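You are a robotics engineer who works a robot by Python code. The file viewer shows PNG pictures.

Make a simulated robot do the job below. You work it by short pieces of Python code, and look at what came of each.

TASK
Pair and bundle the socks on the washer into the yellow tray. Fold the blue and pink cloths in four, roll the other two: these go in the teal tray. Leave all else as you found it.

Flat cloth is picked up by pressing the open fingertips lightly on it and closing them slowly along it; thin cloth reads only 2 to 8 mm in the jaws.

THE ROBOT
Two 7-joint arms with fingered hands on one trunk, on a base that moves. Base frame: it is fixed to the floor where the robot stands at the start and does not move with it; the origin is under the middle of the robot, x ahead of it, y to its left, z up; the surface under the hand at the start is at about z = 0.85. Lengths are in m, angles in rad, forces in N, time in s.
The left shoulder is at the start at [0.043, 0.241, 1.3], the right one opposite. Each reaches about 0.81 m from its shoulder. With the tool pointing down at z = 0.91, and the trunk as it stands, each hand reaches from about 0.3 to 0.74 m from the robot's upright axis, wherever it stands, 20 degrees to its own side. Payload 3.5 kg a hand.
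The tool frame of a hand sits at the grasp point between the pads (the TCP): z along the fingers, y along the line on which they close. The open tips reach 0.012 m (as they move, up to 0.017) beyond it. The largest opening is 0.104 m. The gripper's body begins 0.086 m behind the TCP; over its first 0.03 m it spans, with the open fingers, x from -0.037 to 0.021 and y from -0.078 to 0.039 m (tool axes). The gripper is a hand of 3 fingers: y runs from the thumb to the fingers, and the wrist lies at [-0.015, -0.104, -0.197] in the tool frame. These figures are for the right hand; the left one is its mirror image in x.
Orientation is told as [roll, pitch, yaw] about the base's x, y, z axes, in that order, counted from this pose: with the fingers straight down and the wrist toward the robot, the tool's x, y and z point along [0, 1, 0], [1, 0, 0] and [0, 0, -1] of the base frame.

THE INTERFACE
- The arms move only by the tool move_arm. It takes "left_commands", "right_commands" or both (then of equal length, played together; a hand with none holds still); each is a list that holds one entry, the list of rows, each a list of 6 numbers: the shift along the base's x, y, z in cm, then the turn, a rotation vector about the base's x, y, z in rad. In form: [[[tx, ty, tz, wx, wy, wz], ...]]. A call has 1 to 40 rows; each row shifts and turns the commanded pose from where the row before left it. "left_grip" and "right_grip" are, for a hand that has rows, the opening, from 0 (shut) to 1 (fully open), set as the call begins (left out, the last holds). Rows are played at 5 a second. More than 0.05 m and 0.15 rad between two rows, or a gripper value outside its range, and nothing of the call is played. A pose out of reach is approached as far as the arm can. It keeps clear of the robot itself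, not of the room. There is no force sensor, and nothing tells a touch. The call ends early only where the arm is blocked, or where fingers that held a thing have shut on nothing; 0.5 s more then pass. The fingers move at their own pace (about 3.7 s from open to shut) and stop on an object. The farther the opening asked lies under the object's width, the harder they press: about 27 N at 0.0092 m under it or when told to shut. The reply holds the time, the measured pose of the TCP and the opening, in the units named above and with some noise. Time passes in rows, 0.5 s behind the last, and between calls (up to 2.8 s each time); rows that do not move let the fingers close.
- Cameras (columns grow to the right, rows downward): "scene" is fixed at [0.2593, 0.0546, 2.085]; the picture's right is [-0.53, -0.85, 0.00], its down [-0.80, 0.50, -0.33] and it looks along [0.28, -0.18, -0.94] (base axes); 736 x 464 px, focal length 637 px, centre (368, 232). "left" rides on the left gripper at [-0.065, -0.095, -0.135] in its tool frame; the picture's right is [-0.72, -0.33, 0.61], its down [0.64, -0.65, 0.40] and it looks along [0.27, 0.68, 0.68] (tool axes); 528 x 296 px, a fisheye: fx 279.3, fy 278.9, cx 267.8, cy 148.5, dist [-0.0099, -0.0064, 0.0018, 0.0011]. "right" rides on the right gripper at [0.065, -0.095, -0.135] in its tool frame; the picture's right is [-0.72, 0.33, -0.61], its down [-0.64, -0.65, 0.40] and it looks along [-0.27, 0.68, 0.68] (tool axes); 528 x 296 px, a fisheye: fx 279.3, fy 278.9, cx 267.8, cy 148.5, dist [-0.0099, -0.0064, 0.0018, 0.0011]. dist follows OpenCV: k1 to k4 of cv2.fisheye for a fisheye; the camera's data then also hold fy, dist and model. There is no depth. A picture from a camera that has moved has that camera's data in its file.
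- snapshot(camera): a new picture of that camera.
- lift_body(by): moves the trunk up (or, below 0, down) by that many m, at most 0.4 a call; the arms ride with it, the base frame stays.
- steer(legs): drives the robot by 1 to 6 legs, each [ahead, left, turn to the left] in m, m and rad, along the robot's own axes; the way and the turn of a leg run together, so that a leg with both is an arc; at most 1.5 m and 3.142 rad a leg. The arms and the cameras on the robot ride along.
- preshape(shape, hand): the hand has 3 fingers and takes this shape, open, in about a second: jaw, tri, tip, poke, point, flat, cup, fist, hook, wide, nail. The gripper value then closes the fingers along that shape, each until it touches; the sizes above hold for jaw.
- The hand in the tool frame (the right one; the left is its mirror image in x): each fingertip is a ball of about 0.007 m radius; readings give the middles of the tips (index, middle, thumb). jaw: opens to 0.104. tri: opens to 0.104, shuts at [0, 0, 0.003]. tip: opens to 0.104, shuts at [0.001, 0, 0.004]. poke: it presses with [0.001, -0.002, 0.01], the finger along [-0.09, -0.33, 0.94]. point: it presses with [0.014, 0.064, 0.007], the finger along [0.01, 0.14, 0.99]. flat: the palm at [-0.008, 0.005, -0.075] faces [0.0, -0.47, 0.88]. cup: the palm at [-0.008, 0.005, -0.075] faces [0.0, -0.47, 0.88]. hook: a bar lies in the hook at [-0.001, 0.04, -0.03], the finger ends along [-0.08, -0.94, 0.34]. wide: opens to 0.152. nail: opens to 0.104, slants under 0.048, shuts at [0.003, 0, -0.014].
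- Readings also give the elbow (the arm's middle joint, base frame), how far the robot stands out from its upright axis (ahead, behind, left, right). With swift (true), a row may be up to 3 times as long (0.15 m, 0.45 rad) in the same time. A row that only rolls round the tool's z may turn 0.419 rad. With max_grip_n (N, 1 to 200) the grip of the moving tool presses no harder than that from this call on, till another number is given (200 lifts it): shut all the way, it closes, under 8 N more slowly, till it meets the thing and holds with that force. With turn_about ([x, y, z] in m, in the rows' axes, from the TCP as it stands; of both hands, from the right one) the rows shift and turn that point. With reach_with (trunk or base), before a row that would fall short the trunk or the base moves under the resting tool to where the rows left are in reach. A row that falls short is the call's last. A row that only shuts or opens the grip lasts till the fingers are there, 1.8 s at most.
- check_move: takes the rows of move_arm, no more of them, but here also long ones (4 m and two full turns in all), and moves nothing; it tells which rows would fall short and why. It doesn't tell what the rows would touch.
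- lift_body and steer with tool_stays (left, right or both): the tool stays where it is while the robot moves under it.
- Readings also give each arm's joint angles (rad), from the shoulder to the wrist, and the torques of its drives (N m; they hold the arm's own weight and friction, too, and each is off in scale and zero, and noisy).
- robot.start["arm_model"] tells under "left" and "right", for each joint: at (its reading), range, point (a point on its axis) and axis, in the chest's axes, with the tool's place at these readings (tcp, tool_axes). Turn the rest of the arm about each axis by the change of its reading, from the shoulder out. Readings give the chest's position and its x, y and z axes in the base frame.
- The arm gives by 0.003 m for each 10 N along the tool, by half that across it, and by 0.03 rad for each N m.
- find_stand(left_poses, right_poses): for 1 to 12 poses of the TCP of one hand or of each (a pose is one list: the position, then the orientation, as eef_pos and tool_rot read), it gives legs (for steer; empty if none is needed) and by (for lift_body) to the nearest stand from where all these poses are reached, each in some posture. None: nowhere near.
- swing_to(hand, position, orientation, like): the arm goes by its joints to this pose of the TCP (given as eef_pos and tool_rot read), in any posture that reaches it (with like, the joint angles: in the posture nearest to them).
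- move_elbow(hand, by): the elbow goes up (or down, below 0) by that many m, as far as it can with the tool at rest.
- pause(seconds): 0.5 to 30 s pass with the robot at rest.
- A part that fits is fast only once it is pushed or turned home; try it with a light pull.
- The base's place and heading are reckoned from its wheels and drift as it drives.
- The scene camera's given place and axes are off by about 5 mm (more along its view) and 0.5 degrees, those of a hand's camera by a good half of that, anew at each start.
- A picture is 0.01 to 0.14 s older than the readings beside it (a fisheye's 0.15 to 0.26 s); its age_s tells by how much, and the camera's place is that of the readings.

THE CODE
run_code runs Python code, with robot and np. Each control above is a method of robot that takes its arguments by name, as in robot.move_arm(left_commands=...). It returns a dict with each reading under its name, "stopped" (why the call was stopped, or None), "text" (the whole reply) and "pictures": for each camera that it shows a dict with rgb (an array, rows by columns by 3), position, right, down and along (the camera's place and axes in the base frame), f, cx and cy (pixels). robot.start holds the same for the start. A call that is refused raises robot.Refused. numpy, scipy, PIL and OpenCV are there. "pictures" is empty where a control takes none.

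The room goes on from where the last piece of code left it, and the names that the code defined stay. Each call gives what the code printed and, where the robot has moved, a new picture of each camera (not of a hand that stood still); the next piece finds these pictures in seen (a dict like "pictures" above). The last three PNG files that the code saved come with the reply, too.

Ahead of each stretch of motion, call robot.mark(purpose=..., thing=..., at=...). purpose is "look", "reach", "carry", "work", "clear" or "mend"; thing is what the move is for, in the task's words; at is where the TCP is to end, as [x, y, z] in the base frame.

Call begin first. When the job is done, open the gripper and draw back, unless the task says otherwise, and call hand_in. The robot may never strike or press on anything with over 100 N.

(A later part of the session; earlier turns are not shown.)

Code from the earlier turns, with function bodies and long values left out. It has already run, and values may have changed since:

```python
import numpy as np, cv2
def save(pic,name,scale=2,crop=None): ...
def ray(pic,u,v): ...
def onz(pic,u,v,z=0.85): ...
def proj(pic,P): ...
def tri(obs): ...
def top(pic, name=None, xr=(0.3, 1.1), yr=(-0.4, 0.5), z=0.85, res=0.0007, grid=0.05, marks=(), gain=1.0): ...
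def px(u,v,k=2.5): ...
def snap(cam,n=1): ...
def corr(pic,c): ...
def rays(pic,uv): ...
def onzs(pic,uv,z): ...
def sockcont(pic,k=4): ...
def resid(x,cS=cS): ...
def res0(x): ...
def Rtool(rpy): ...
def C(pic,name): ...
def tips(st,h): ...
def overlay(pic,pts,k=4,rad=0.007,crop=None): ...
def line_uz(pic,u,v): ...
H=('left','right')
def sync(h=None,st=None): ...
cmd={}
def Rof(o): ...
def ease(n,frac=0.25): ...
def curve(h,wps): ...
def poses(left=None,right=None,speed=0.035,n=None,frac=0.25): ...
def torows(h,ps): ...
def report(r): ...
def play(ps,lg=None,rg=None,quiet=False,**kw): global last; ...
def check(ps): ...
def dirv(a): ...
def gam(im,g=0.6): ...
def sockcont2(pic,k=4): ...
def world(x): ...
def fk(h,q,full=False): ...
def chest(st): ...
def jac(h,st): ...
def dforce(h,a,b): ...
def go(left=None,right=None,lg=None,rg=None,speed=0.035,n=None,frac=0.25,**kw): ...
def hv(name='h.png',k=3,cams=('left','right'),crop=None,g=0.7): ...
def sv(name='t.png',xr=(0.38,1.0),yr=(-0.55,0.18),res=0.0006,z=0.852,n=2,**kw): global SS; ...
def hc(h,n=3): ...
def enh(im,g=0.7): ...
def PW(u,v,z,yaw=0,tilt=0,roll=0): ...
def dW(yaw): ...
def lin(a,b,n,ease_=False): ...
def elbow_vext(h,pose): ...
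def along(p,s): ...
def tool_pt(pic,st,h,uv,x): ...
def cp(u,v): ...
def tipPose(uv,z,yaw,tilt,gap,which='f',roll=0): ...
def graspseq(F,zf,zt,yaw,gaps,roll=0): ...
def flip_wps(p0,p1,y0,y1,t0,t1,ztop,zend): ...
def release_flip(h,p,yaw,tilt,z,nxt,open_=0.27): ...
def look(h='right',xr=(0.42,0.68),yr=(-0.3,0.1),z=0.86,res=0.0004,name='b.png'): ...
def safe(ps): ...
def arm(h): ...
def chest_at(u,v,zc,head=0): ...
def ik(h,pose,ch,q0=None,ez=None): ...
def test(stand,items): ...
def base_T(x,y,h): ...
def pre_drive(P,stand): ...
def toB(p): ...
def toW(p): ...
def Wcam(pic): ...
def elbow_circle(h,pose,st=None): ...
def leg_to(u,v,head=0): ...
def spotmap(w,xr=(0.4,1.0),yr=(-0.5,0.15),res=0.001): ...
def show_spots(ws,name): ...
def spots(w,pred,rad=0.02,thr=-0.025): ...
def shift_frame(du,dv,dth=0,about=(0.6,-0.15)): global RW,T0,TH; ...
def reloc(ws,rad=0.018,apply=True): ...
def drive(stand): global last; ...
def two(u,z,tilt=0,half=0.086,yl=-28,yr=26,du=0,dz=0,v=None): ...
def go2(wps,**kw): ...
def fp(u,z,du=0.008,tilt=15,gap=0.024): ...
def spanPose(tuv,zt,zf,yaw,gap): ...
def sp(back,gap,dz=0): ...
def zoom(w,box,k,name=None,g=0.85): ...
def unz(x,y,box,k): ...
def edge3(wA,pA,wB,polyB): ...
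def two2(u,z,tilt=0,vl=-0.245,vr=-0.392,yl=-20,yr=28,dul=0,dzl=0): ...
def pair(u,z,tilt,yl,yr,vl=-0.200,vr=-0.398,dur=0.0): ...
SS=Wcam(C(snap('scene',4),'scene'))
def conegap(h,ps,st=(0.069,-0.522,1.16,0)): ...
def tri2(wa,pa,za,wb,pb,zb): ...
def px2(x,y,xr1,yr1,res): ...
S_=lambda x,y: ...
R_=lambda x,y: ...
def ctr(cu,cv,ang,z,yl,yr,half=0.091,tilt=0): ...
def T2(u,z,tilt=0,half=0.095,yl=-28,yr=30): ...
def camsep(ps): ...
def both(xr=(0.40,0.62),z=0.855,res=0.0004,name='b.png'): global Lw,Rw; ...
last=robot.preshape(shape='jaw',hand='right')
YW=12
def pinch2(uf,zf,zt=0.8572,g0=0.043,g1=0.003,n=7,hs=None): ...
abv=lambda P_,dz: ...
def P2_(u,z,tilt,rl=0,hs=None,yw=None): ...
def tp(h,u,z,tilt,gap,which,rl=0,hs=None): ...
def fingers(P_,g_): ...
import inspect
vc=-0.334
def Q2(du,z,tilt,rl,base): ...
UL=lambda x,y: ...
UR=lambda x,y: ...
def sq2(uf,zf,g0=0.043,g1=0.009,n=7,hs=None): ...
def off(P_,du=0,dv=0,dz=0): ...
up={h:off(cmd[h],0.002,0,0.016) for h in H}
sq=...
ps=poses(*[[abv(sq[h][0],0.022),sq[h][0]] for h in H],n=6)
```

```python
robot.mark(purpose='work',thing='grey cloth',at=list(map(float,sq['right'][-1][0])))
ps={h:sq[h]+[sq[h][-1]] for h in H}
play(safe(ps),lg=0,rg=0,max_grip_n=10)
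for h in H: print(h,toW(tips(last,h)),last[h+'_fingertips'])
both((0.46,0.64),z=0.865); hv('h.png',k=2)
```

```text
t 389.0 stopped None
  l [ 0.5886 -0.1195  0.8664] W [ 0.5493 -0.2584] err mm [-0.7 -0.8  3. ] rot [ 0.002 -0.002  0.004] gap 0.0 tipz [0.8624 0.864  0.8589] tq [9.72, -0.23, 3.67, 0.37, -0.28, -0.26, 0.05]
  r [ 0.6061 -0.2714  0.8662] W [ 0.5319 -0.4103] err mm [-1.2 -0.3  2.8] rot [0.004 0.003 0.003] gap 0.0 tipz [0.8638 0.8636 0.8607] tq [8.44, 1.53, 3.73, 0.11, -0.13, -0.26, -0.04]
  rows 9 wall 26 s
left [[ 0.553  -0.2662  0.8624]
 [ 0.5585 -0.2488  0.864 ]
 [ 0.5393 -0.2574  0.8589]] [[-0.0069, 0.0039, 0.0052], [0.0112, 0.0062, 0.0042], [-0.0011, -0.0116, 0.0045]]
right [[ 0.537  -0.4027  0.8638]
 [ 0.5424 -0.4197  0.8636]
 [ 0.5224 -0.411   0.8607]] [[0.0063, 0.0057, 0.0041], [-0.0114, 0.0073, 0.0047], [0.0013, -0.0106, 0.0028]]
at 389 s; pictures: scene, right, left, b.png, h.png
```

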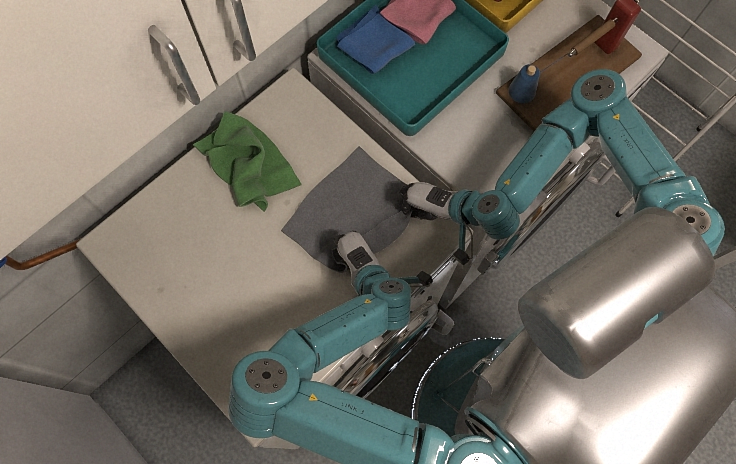

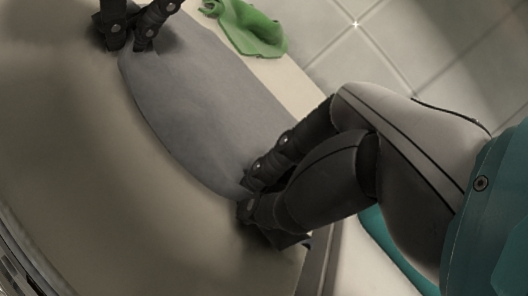

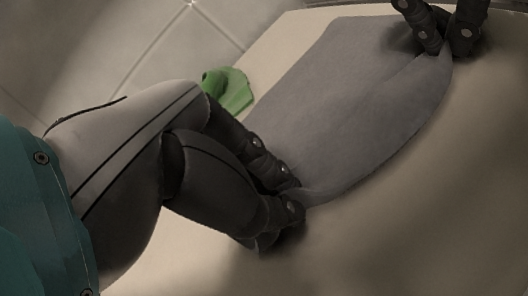

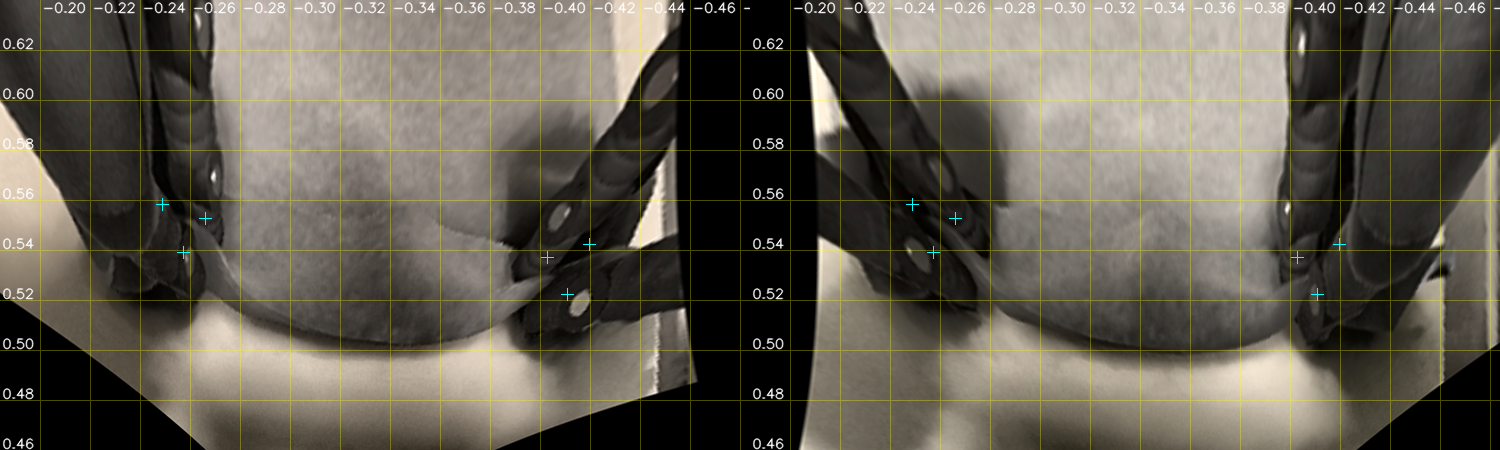

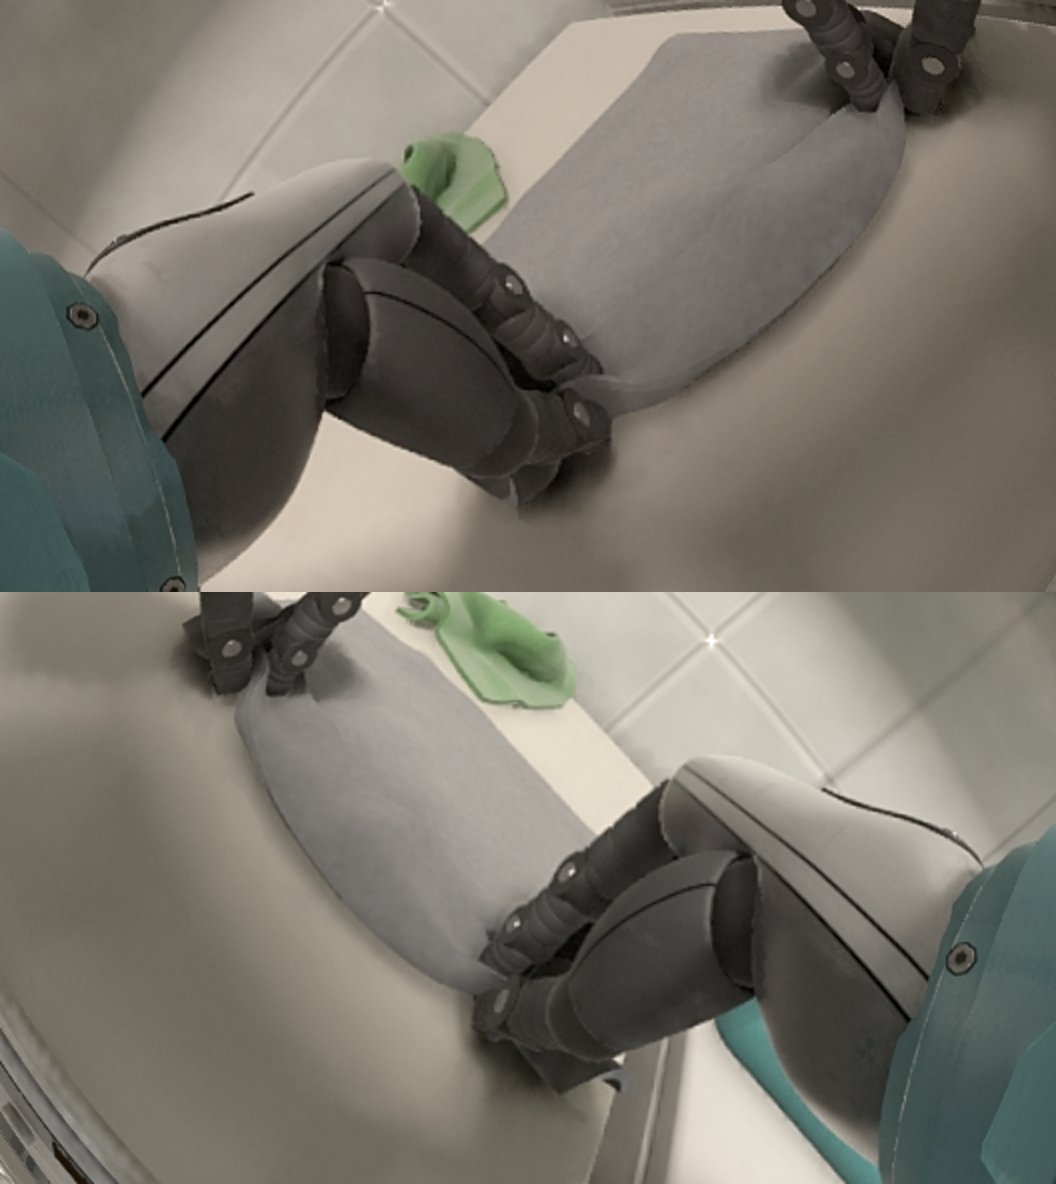

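```python
def PP(uL,zL,uR,zR,tilt,rl,hs): return PW(uL,vc+hs,zL,-YW,tilt,-rl),PW(uR,vc-hs,zR,YW,tilt,rl)
wp=[PP(0.551,0.880,0.538,0.884,10,4,0.079),PP(0.560,0.888,0.558,0.896,25,8,0.081),PP(0.572,0.885,0.582,0.889,40,10,0.081)]
ps=poses([w[0] for w in wp],[w[1] for w in wp],n=10); print(camsep(ps),len(ps['left']))
robot.mark(purpose='work',thing='grey cloth',at=list(map(float,wp[-1][1][0])))
play(safe(ps))
for h in H: print(h,toW(tips(last,h)),last[h+'_fingertips'])
both((0.48,0.66),z=0.87); hv('h.png',k=2)
```

```text
0.07511812554717669 10
t 391.4 stopped None
  l [ 0.6095 -0.1094  0.8855] W [ 0.572  -0.2533] err mm [ 0.  -0.3  0.5] rot [0.003 0.002 0.001] gap 0.0 tipz [0.8808 0.8782 0.8897] tq [15.16, -0.17, 6.36, -1.74, 0.25, -0.01, -0.07]
  r [ 0.6552 -0.2648  0.8894] W [ 0.5812 -0.415 ] err mm [-0.8 -0.2  0.4] rot [0.004 0.006 0.003] gap 0.0 tipz [0.8835 0.8802 0.8946] tq [14.84, -0.27, 5.6, -0.08, 0.25, -0.11, -0.07]
  rows 10 wall 12 s
left [[ 0.5713 -0.2607  0.8808]
 [ 0.5753 -0.2443  0.8782]
 [ 0.5602 -0.2527  0.8897]] [[-0.0068, 0.0037, 0.0043], [0.0101, 0.0058, 0.003], [-0.0011, -0.0116, 0.0045]]
right [[ 0.5809 -0.4064  0.8835]
 [ 0.5843 -0.4241  0.8802]
 [ 0.5692 -0.4157  0.8946]] [[0.0077, 0.005, 0.005], [-0.0106, 0.0067, 0.0045], [0.0012, -0.0125, 0.004]]
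at 391 s; pictures: scene, right, left, b.png, h.png
```

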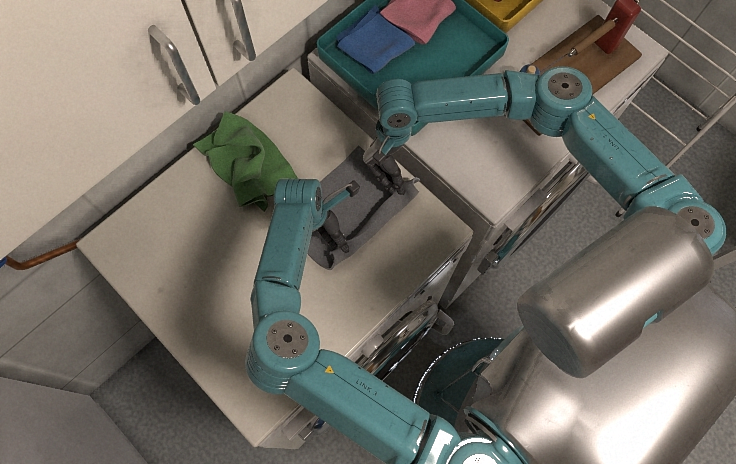

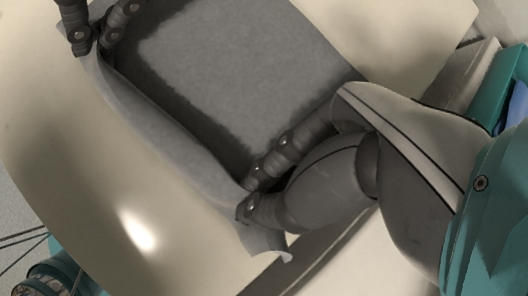

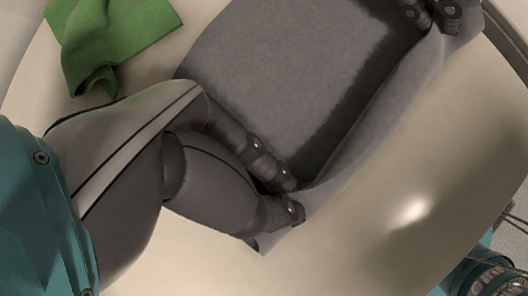

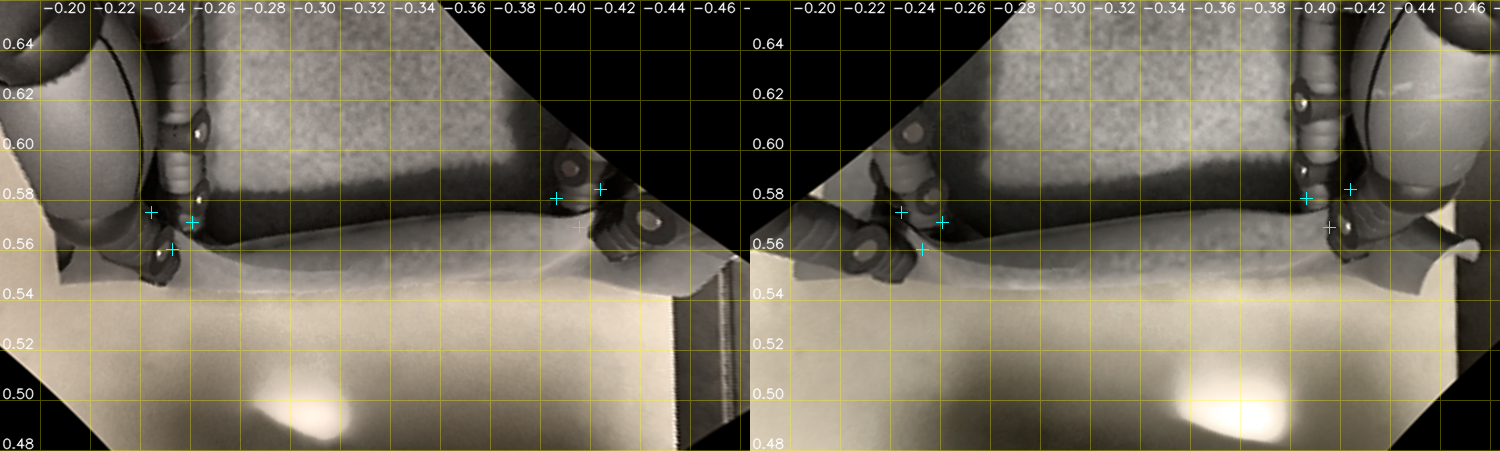

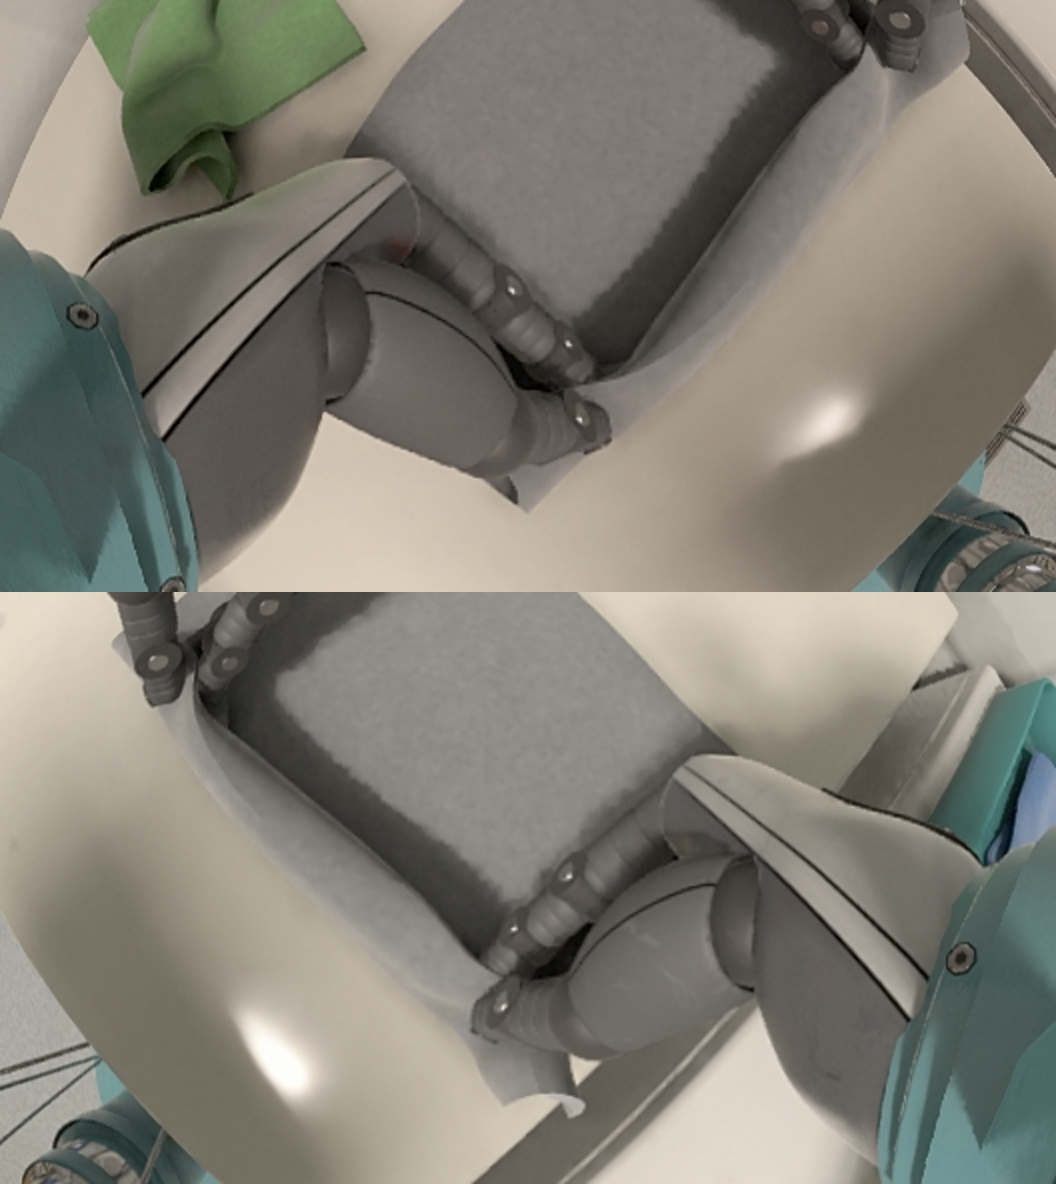

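```python
wp=[PP(0.584,0.881,0.597,0.883,40,9,0.080),PP(0.590,0.8715,0.604,0.8715,38,6,0.079)]
ps=poses([w[0] for w in wp],[w[1] for w in wp],n=5); print(camsep(ps),len(ps['left']))
play(safe(ps))
for h in H: print(h,toW(tips(last,h)),last[h+'_fingertips'])
both((0.50,0.68),z=0.87); hv('h.png',k=2); sv('t.png',xr=(0.45,0.8),yr=(-0.52,-0.15),res=0.0004,z=0.86,grid=0.02)
```

```text
0.05594153257373947 5
t 392.8 stopped None
  l [ 0.6275 -0.1072  0.872 ] W [ 0.59   -0.2552] err mm [ 0.  -0.2  0.5] rot [0.005 0.004 0.002] gap 0.0 tipz [0.8669 0.8653 0.8757] tq [16.24, 0.07, 5.14, -1.39, -0.02, 0.16, 0.03]
  r [ 0.6765 -0.2578  0.8717] W [ 0.6036 -0.413 ] err mm [-0.4 -0.1  0.2] rot [0.002 0.003 0.002] gap 0.0 tipz [0.8654 0.8631 0.8764] tq [14.54, -0.2, 4.87, 0.19, 0.08, -0.04, -0.01]
  rows 5 wall 6 s
left [[ 0.5892 -0.2624  0.8669]
 [ 0.594  -0.2461  0.8653]
 [ 0.5781 -0.2543  0.8757]] [[-0.0068, 0.0037, 0.0043], [0.0101, 0.0058, 0.003], [-0.0011, -0.0116, 0.0045]]
right [[ 0.6032 -0.4047  0.8654]
 [ 0.6075 -0.4224  0.8631]
 [ 0.5913 -0.414   0.8764]] [[0.0077, 0.005, 0.005], [-0.0106, 0.0067, 0.0045], [0.0012, -0.0125, 0.004]]
at 393 s; pictures: scene, right, left, b.png, h.png, t.png
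```

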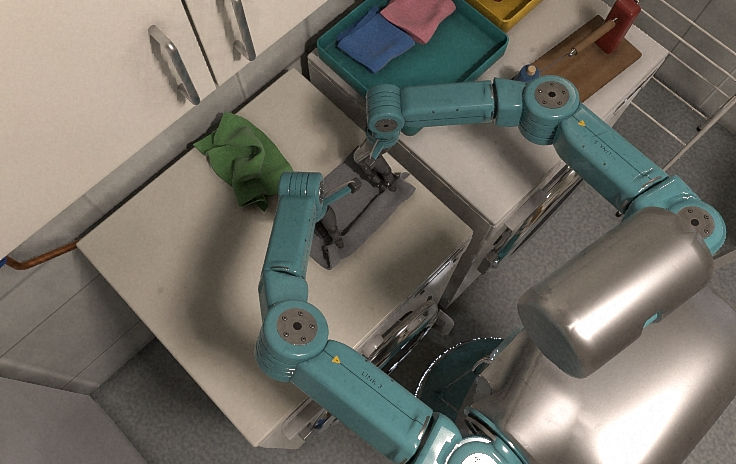

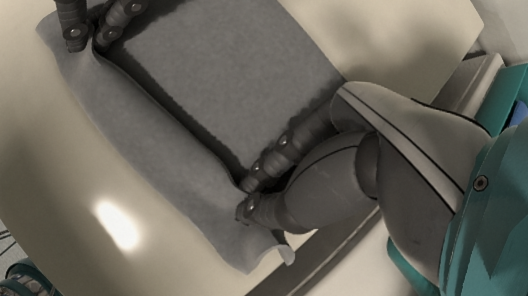

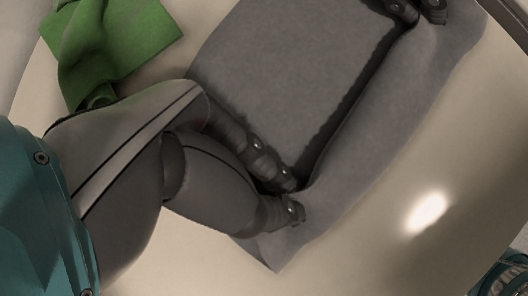

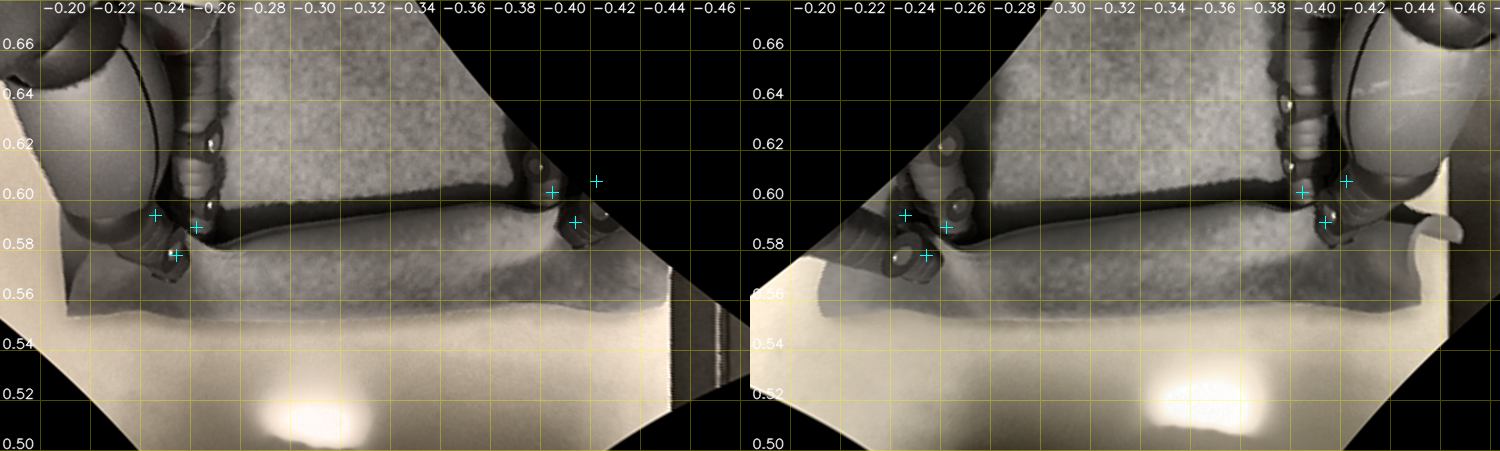

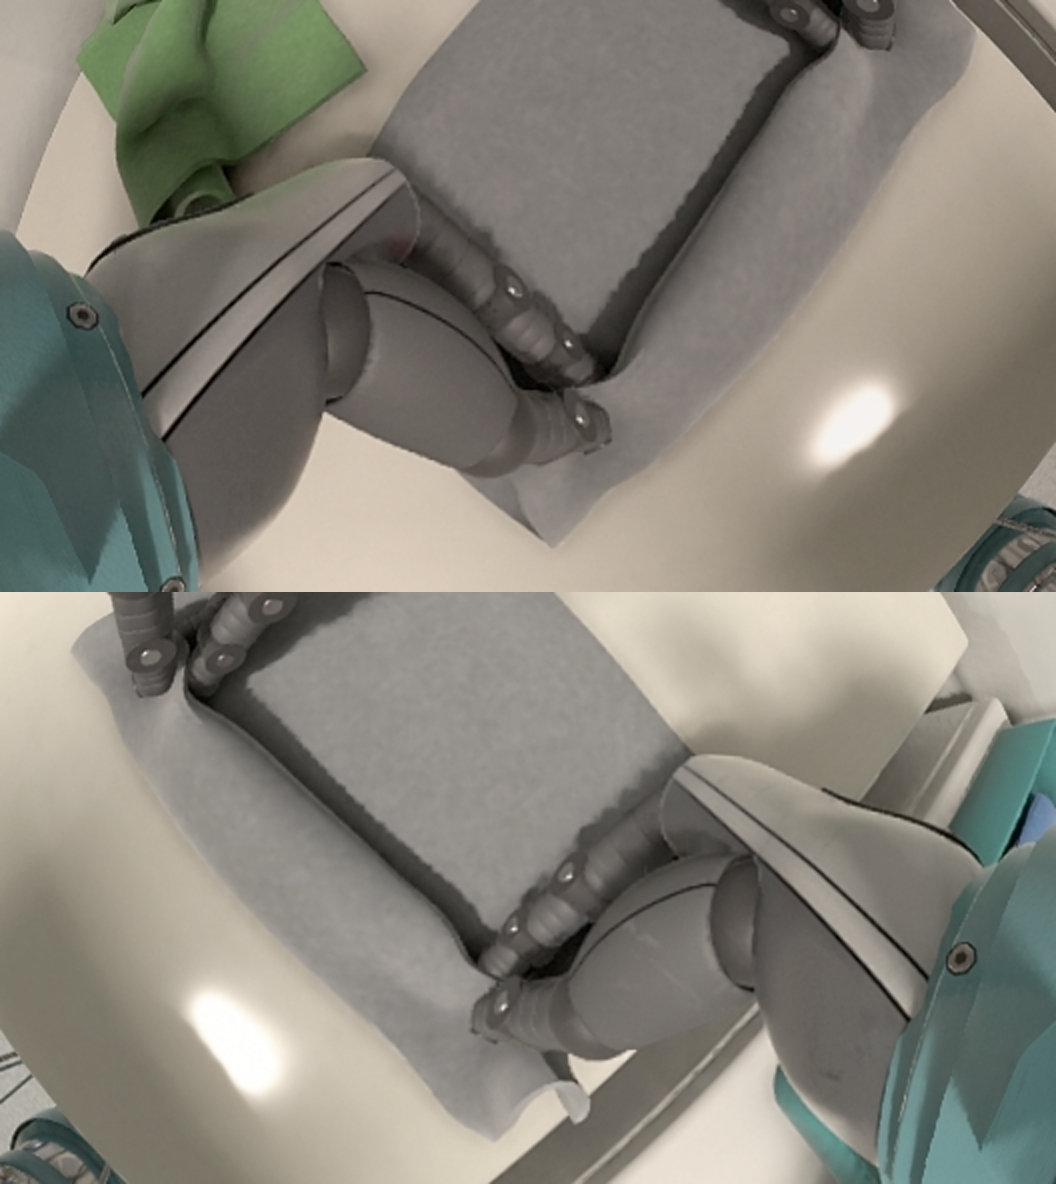

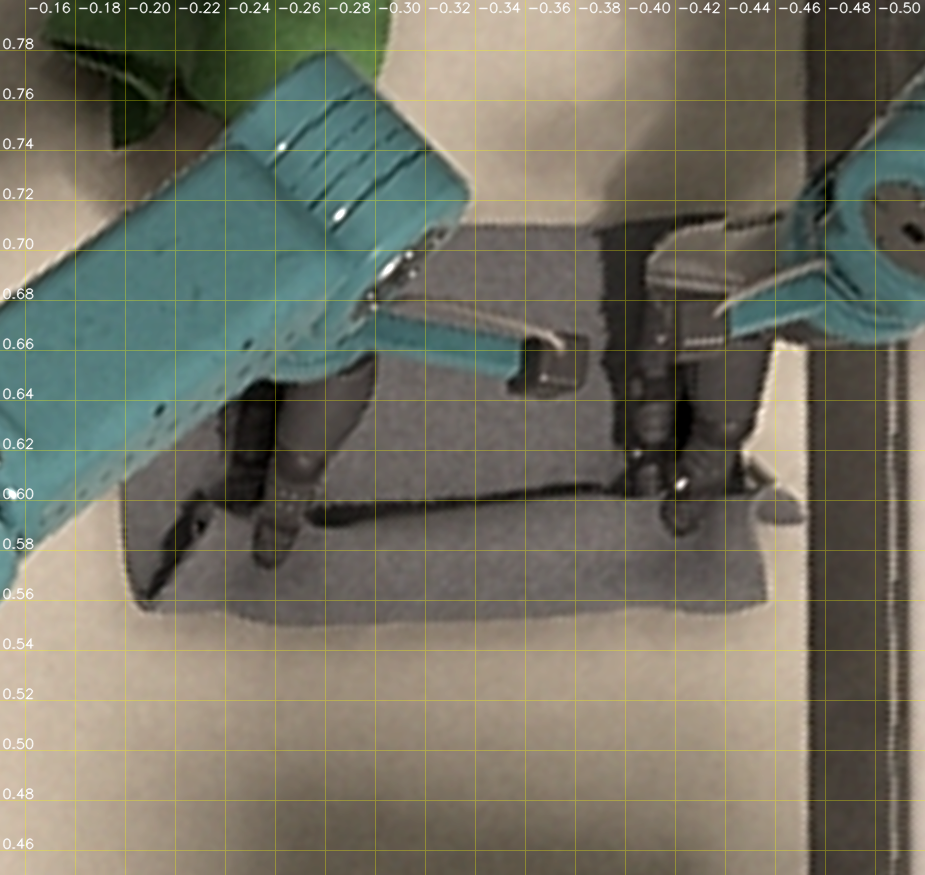

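```python
ut={'left':0.576,'right':0.589}
def tseq(ut,steps,hs,which='t'):
    return {h:[tp(h,ut[h]+d,z,t,g,which,r,hs=hs) for d,z,t,g,r in steps] for h in H}
steps=[(0.002,0.875,34,0.004,5),(0.001,0.873,27,0.010,4),(0.0,0.872,20,0.016,3),(0.0,0.871,12,0.021,2),(0.0,0.870,4,0.024,1),(0,0.8695,-4,0.024,0),(0,0.869,-12,0.024,0),(0,0.869,-20,0.024,0),(0,0.869,-26,0.024,0)]
ps=tseq(ut,steps,0.078)
for h in H: print([fingers(p,s[3]).round(3).tolist() for p,s in zip(ps[h],steps)])
print(camsep(ps))
play(safe(ps),lg=0.23,rg=0.23)
for h in H: print(h,toW(tips(last,h)))
both((0.52,0.68),z=0.865); hv('h.png',k=2)
```

```text
[[0.593, -0.259, 0.865], [0.598, -0.26, 0.862], [0.604, -0.262, 0.862], [0.609, -0.263, 0.864], [0.613, -0.264, 0.867], [0.613, -0.264, 0.872], [0.612, -0.264, 0.877], [0.611, -0.263, 0.882], [0.609, -0.263, 0.886]]
[[0.606, -0.409, 0.865], [0.611, -0.408, 0.862], [0.617, -0.406, 0.862], [0.622, -0.405, 0.864], [0.626, -0.404, 0.867], [0.626, -0.404, 0.872], [0.625, -0.404, 0.877], [0.624, -0.405, 0.882], [0.622, -0.405, 0.886]]
0.050875751088763334
t 395.1 stopped None
  l [ 0.6292 -0.1106  0.8817] W [ 0.5909 -0.2589] err mm [-0.4  0.2  1.2] rot [-0.004 -0.    -0.   ] gap 0.023 tipz [0.886  0.8862 0.869 ] tq [11.5, -0.04, 5.48, -0.14, -0.59, -0.23, -0.02]
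  r [ 0.6754 -0.2538  0.8813] W [ 0.6034 -0.4088] err mm [-0.8 -0.3  0.8] rot [ 0.006 -0.003  0.   ] gap 0.0249 tipz [0.8861 0.8859 0.8694] tq [10.97, 0.13, 5.56, 0.98, -0.67, -0.05, 0.0]
  rows 9 wall 10 s
left [[ 0.6077 -0.2691  0.886 ]
 [ 0.6117 -0.2522  0.8862]
 [ 0.5744 -0.2552  0.869 ]]
right [[ 0.6207 -0.3991  0.8861]
 [ 0.6237 -0.4155  0.8859]
 [ 0.5867 -0.4123  0.8694]]
at 395 s; pictures: scene, right, left, b.png, h.png
```

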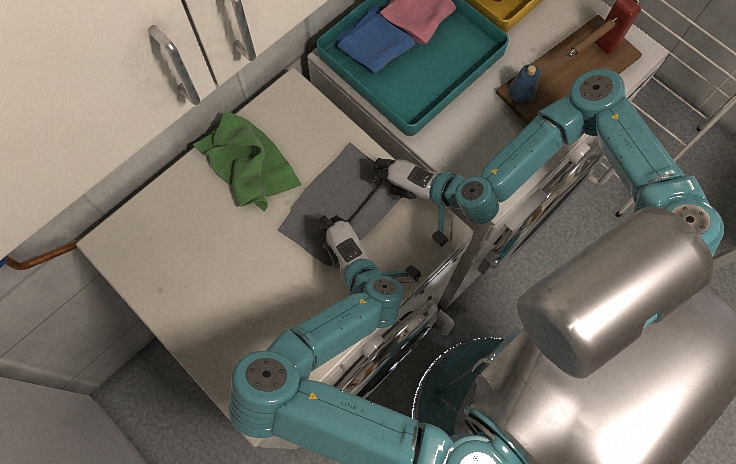

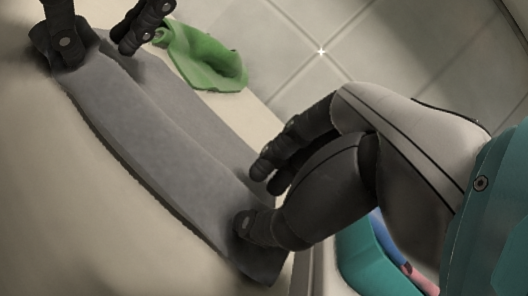

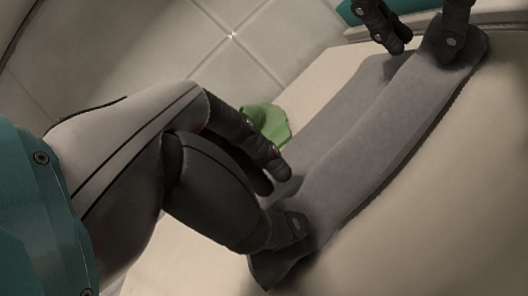

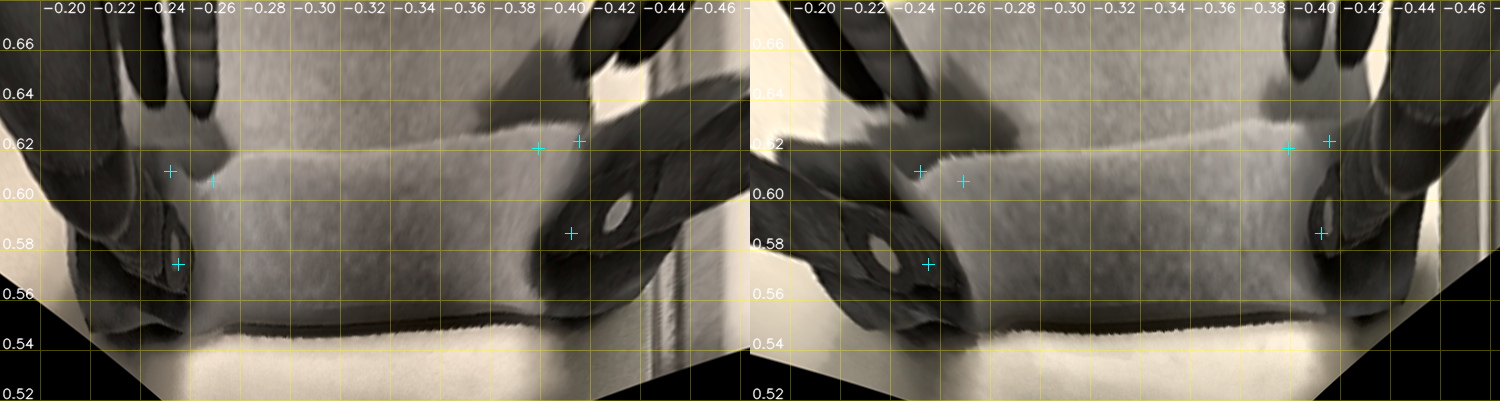

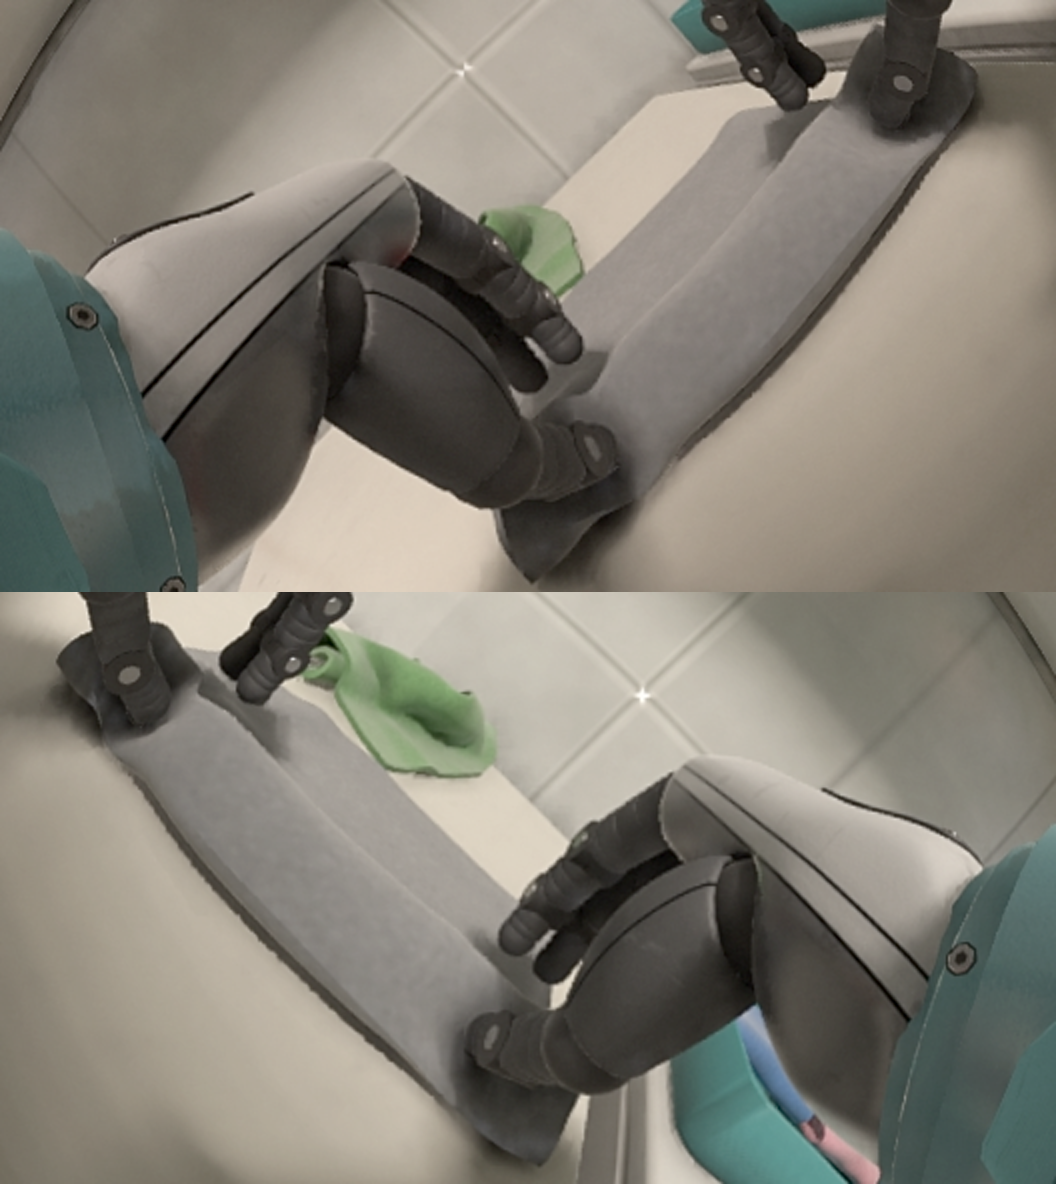

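```python
sv('t.png',xr=(0.48,0.76),yr=(-0.52,-0.15),res=0.0004,z=0.872,n=5,grid=0.02,marks=np.vstack([toW(tips(last,k)) for k in H]))
a=zoom(SS,(280,135,420,280),7,'h.png',g=0.55)
```

```text
at 395 s; pictures: t.png, h.png
```

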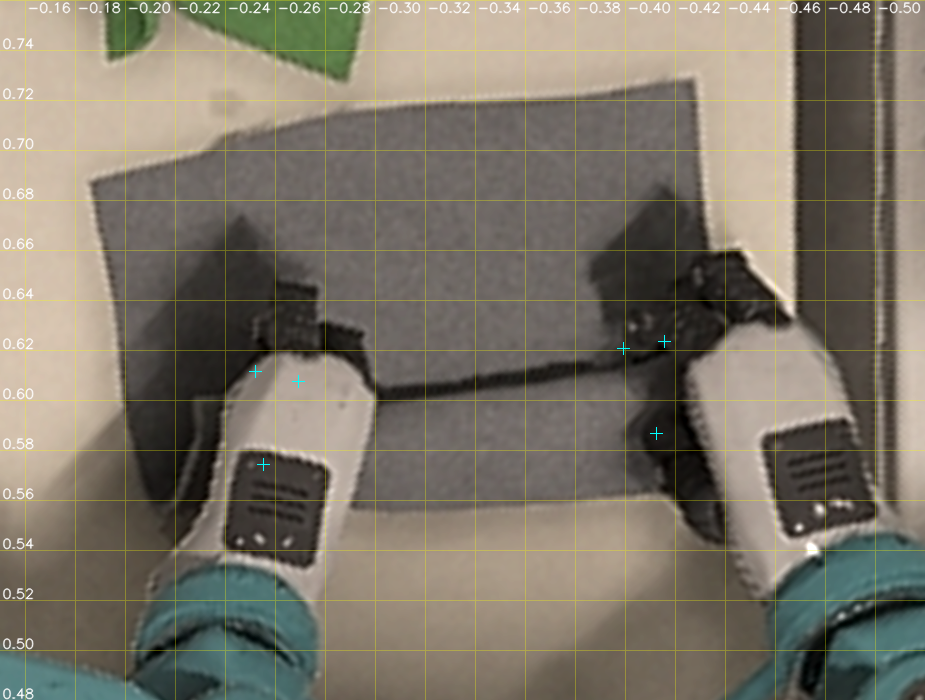

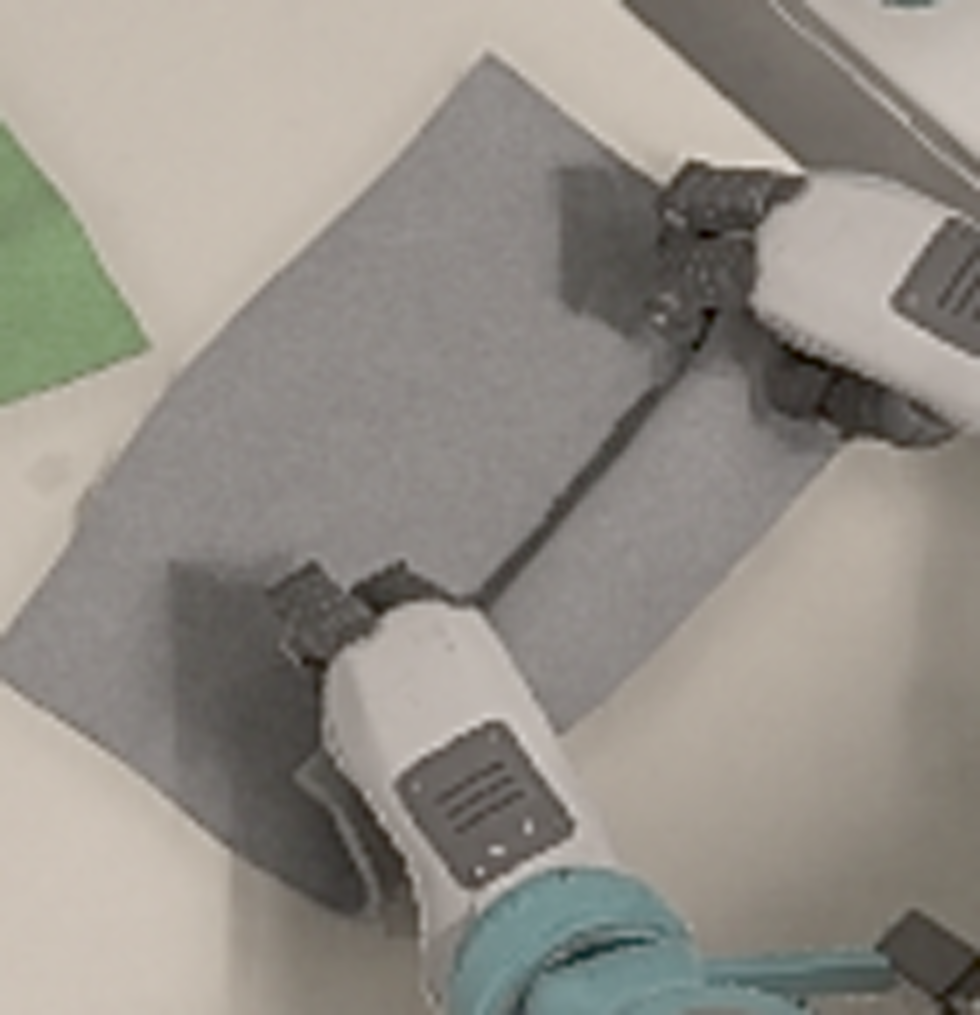

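```python
ut={'left':0.576,'right':0.588}
steps=[(0.001,0.869,-27,0.019,0),(0.002,0.869,-28,0.0135,0),(0.003,0.869,-26,0.008,0),(0.003,0.869,-19,0.007,0),(0.003,0.869,-11,0.007,0),(0.003,0.869,-3,0.007,0),(0.003,0.869,5,0.007,0),(0.003,0.8695,12,0.007,0)]
ps=tseq(ut,steps,0.076)
for h in H: print([fingers(p,s[3]).round(3).tolist() for p,s in zip(ps[h],steps)])
print(camsep(ps))
robot.mark(purpose='work',thing='grey cloth',at=list(map(float,ps['right'][-1][0])))
play(safe(ps),lg=0.067,rg=0.067)
for h in H: print(h,toW(tips(last,h)))
both((0.52,0.68),z=0.865); hv('h.png',k=2)
```

```text
[[0.606, -0.264, 0.884], [0.602, -0.263, 0.882], [0.598, -0.262, 0.879], [0.598, -0.262, 0.876], [0.599, -0.262, 0.873], [0.6, -0.262, 0.87], [0.599, -0.262, 0.867], [0.599, -0.262, 0.865]]
[[0.618, -0.404, 0.884], [0.614, -0.405, 0.882], [0.61, -0.406, 0.879], [0.61, -0.406, 0.876], [0.611, -0.406, 0.873], [0.612, -0.406, 0.87], [0.611, -0.406, 0.867], [0.611, -0.406, 0.865]]
0.048736531813335385
t 397.2 stopped None
  l [ 0.6283 -0.1123  0.8717] W [ 0.5896 -0.2604] err mm [-0.1 -0.1  1. ] rot [ 0.    -0.001 -0.003] gap 0.0085 tipz [0.867  0.8676 0.871 ] tq [13.04, 0.15, 5.38, -0.97, -0.27, 0.02, 0.05]
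  r [ 0.6728 -0.2536  0.8721] W [ 0.6009 -0.4081] err mm [-0.7 -0.5  1.4] rot [ 0. -0. -0.] gap 0.0056 tipz [0.8663 0.8657 0.8713] tq [12.54, 0.42, 5.61, -0.17, -0.34, 0.1, 0.06]
  rows 8 wall 10 s
left [[ 0.5952 -0.2677  0.867 ]
 [ 0.6005 -0.2518  0.8676]
 [ 0.5808 -0.259   0.871 ]]
right [[ 0.6068 -0.4005  0.8663]
 [ 0.6116 -0.4167  0.8657]
 [ 0.5903 -0.4106  0.8713]]
at 397 s; pictures: scene, right, left, b.png, h.png
```

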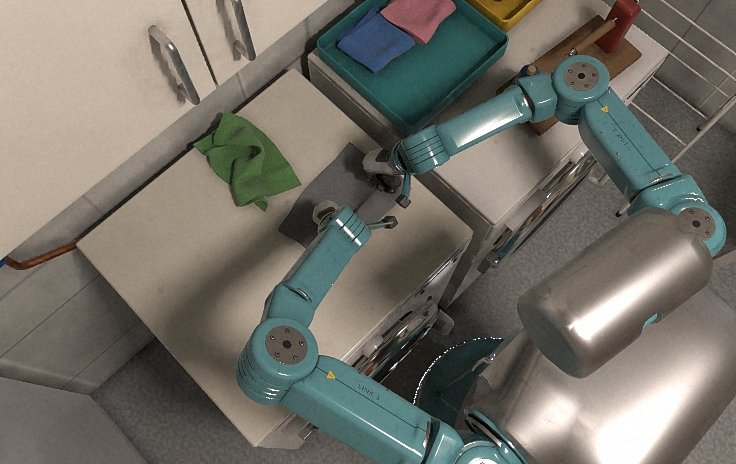

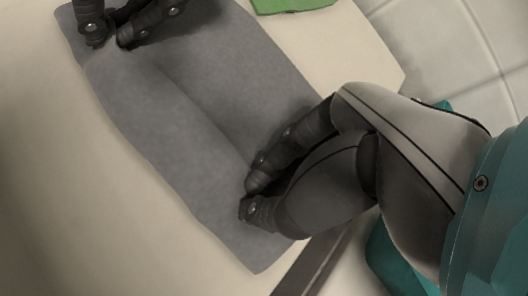

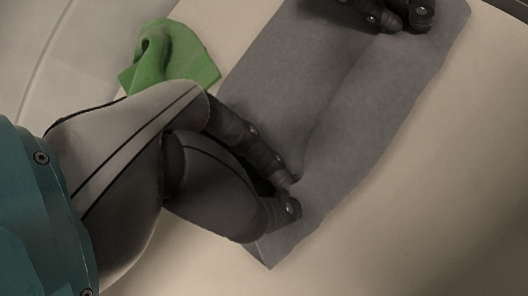

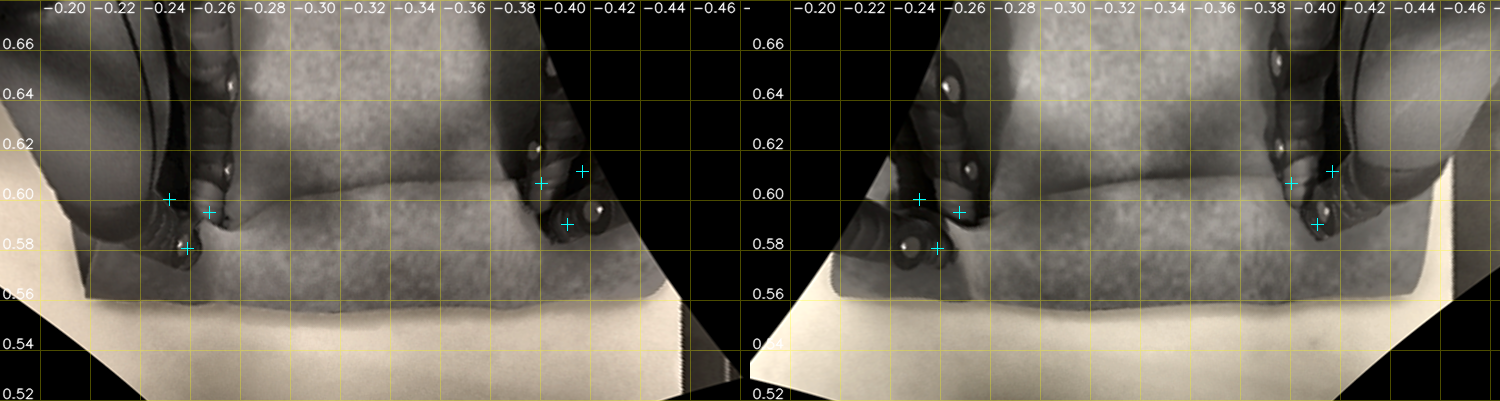

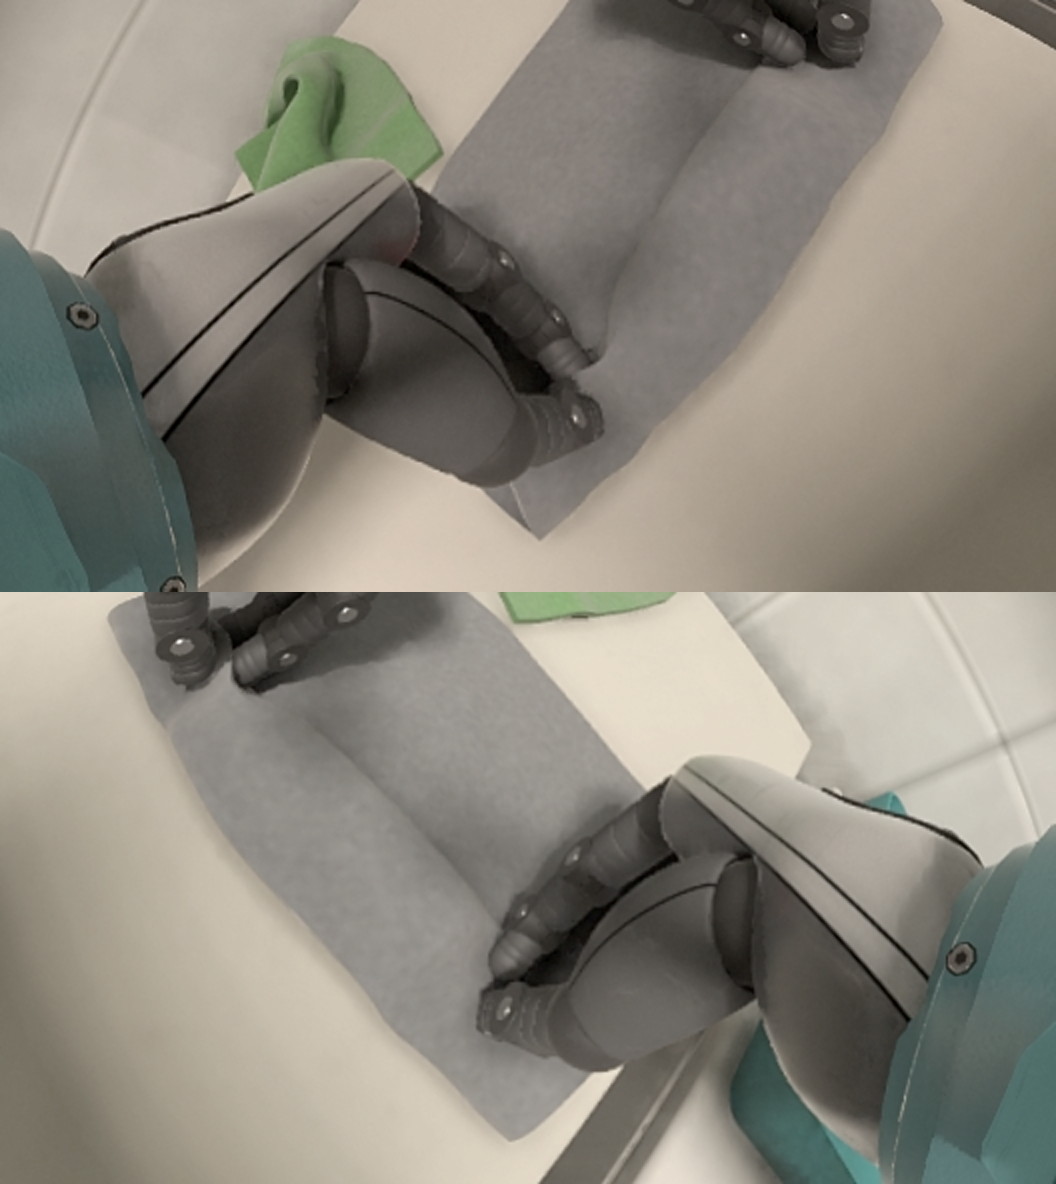

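```python
uf={'left':0.598,'right':0.609}
steps=[(0,0.8652,19,0.0125,0),(0,0.8652,24,0.018,0),(0,0.8652,25,0.0235,0),(0,0.8652,24,0.029,0),(0,0.8652,21,0.0345,0),(0,0.8652,16,0.040,0),(0,0.8652,9,0.0455,0),(0,0.8652,1,0.050,0),(0,0.8652,-5,0.050,0),(0,0.8652,-7.2,0.050,0)]
ps=tseq(uf,steps,0.074,'f'); print(camsep(ps))
play(safe(ps),lg=0.48,rg=0.48)
for h in H: print(h,toW(tips(last,h)))
both((0.50,0.68),z=0.865); hv('h.png',k=2)
```

```text
0.04087768691922676
t 400.0 stopped None
  l [ 0.604  -0.1107  0.8662] W [ 0.5663 -0.2533] err mm [-0.2 -0.   1.5] rot [ 0.002 -0.     0.002] gap 0.0503 tipz [0.8651 0.8663 0.8597] tq [11.72, 0.18, 5.01, -0.53, -0.36, -0.07, -0.05]
  r [ 0.651  -0.2654  0.8666] W [ 0.577  -0.4146] err mm [-0.5 -0.   1.9] rot [ 0. -0. -0.] gap 0.049 tipz [0.8654 0.8661 0.8596] tq [9.96, 0.7, 4.91, 0.6, -0.04, -0.02, 0.02]
  rows 10 wall 12 s
left [[ 0.5964 -0.2651  0.8651]
 [ 0.5999 -0.2492  0.8663]
 [ 0.5347 -0.2462  0.8597]]
right [[ 0.6061 -0.4028  0.8654]
 [ 0.6088 -0.4187  0.8661]
 [ 0.5456 -0.4211  0.8596]]
at 400 s; pictures: scene, right, left, b.png, h.png
```

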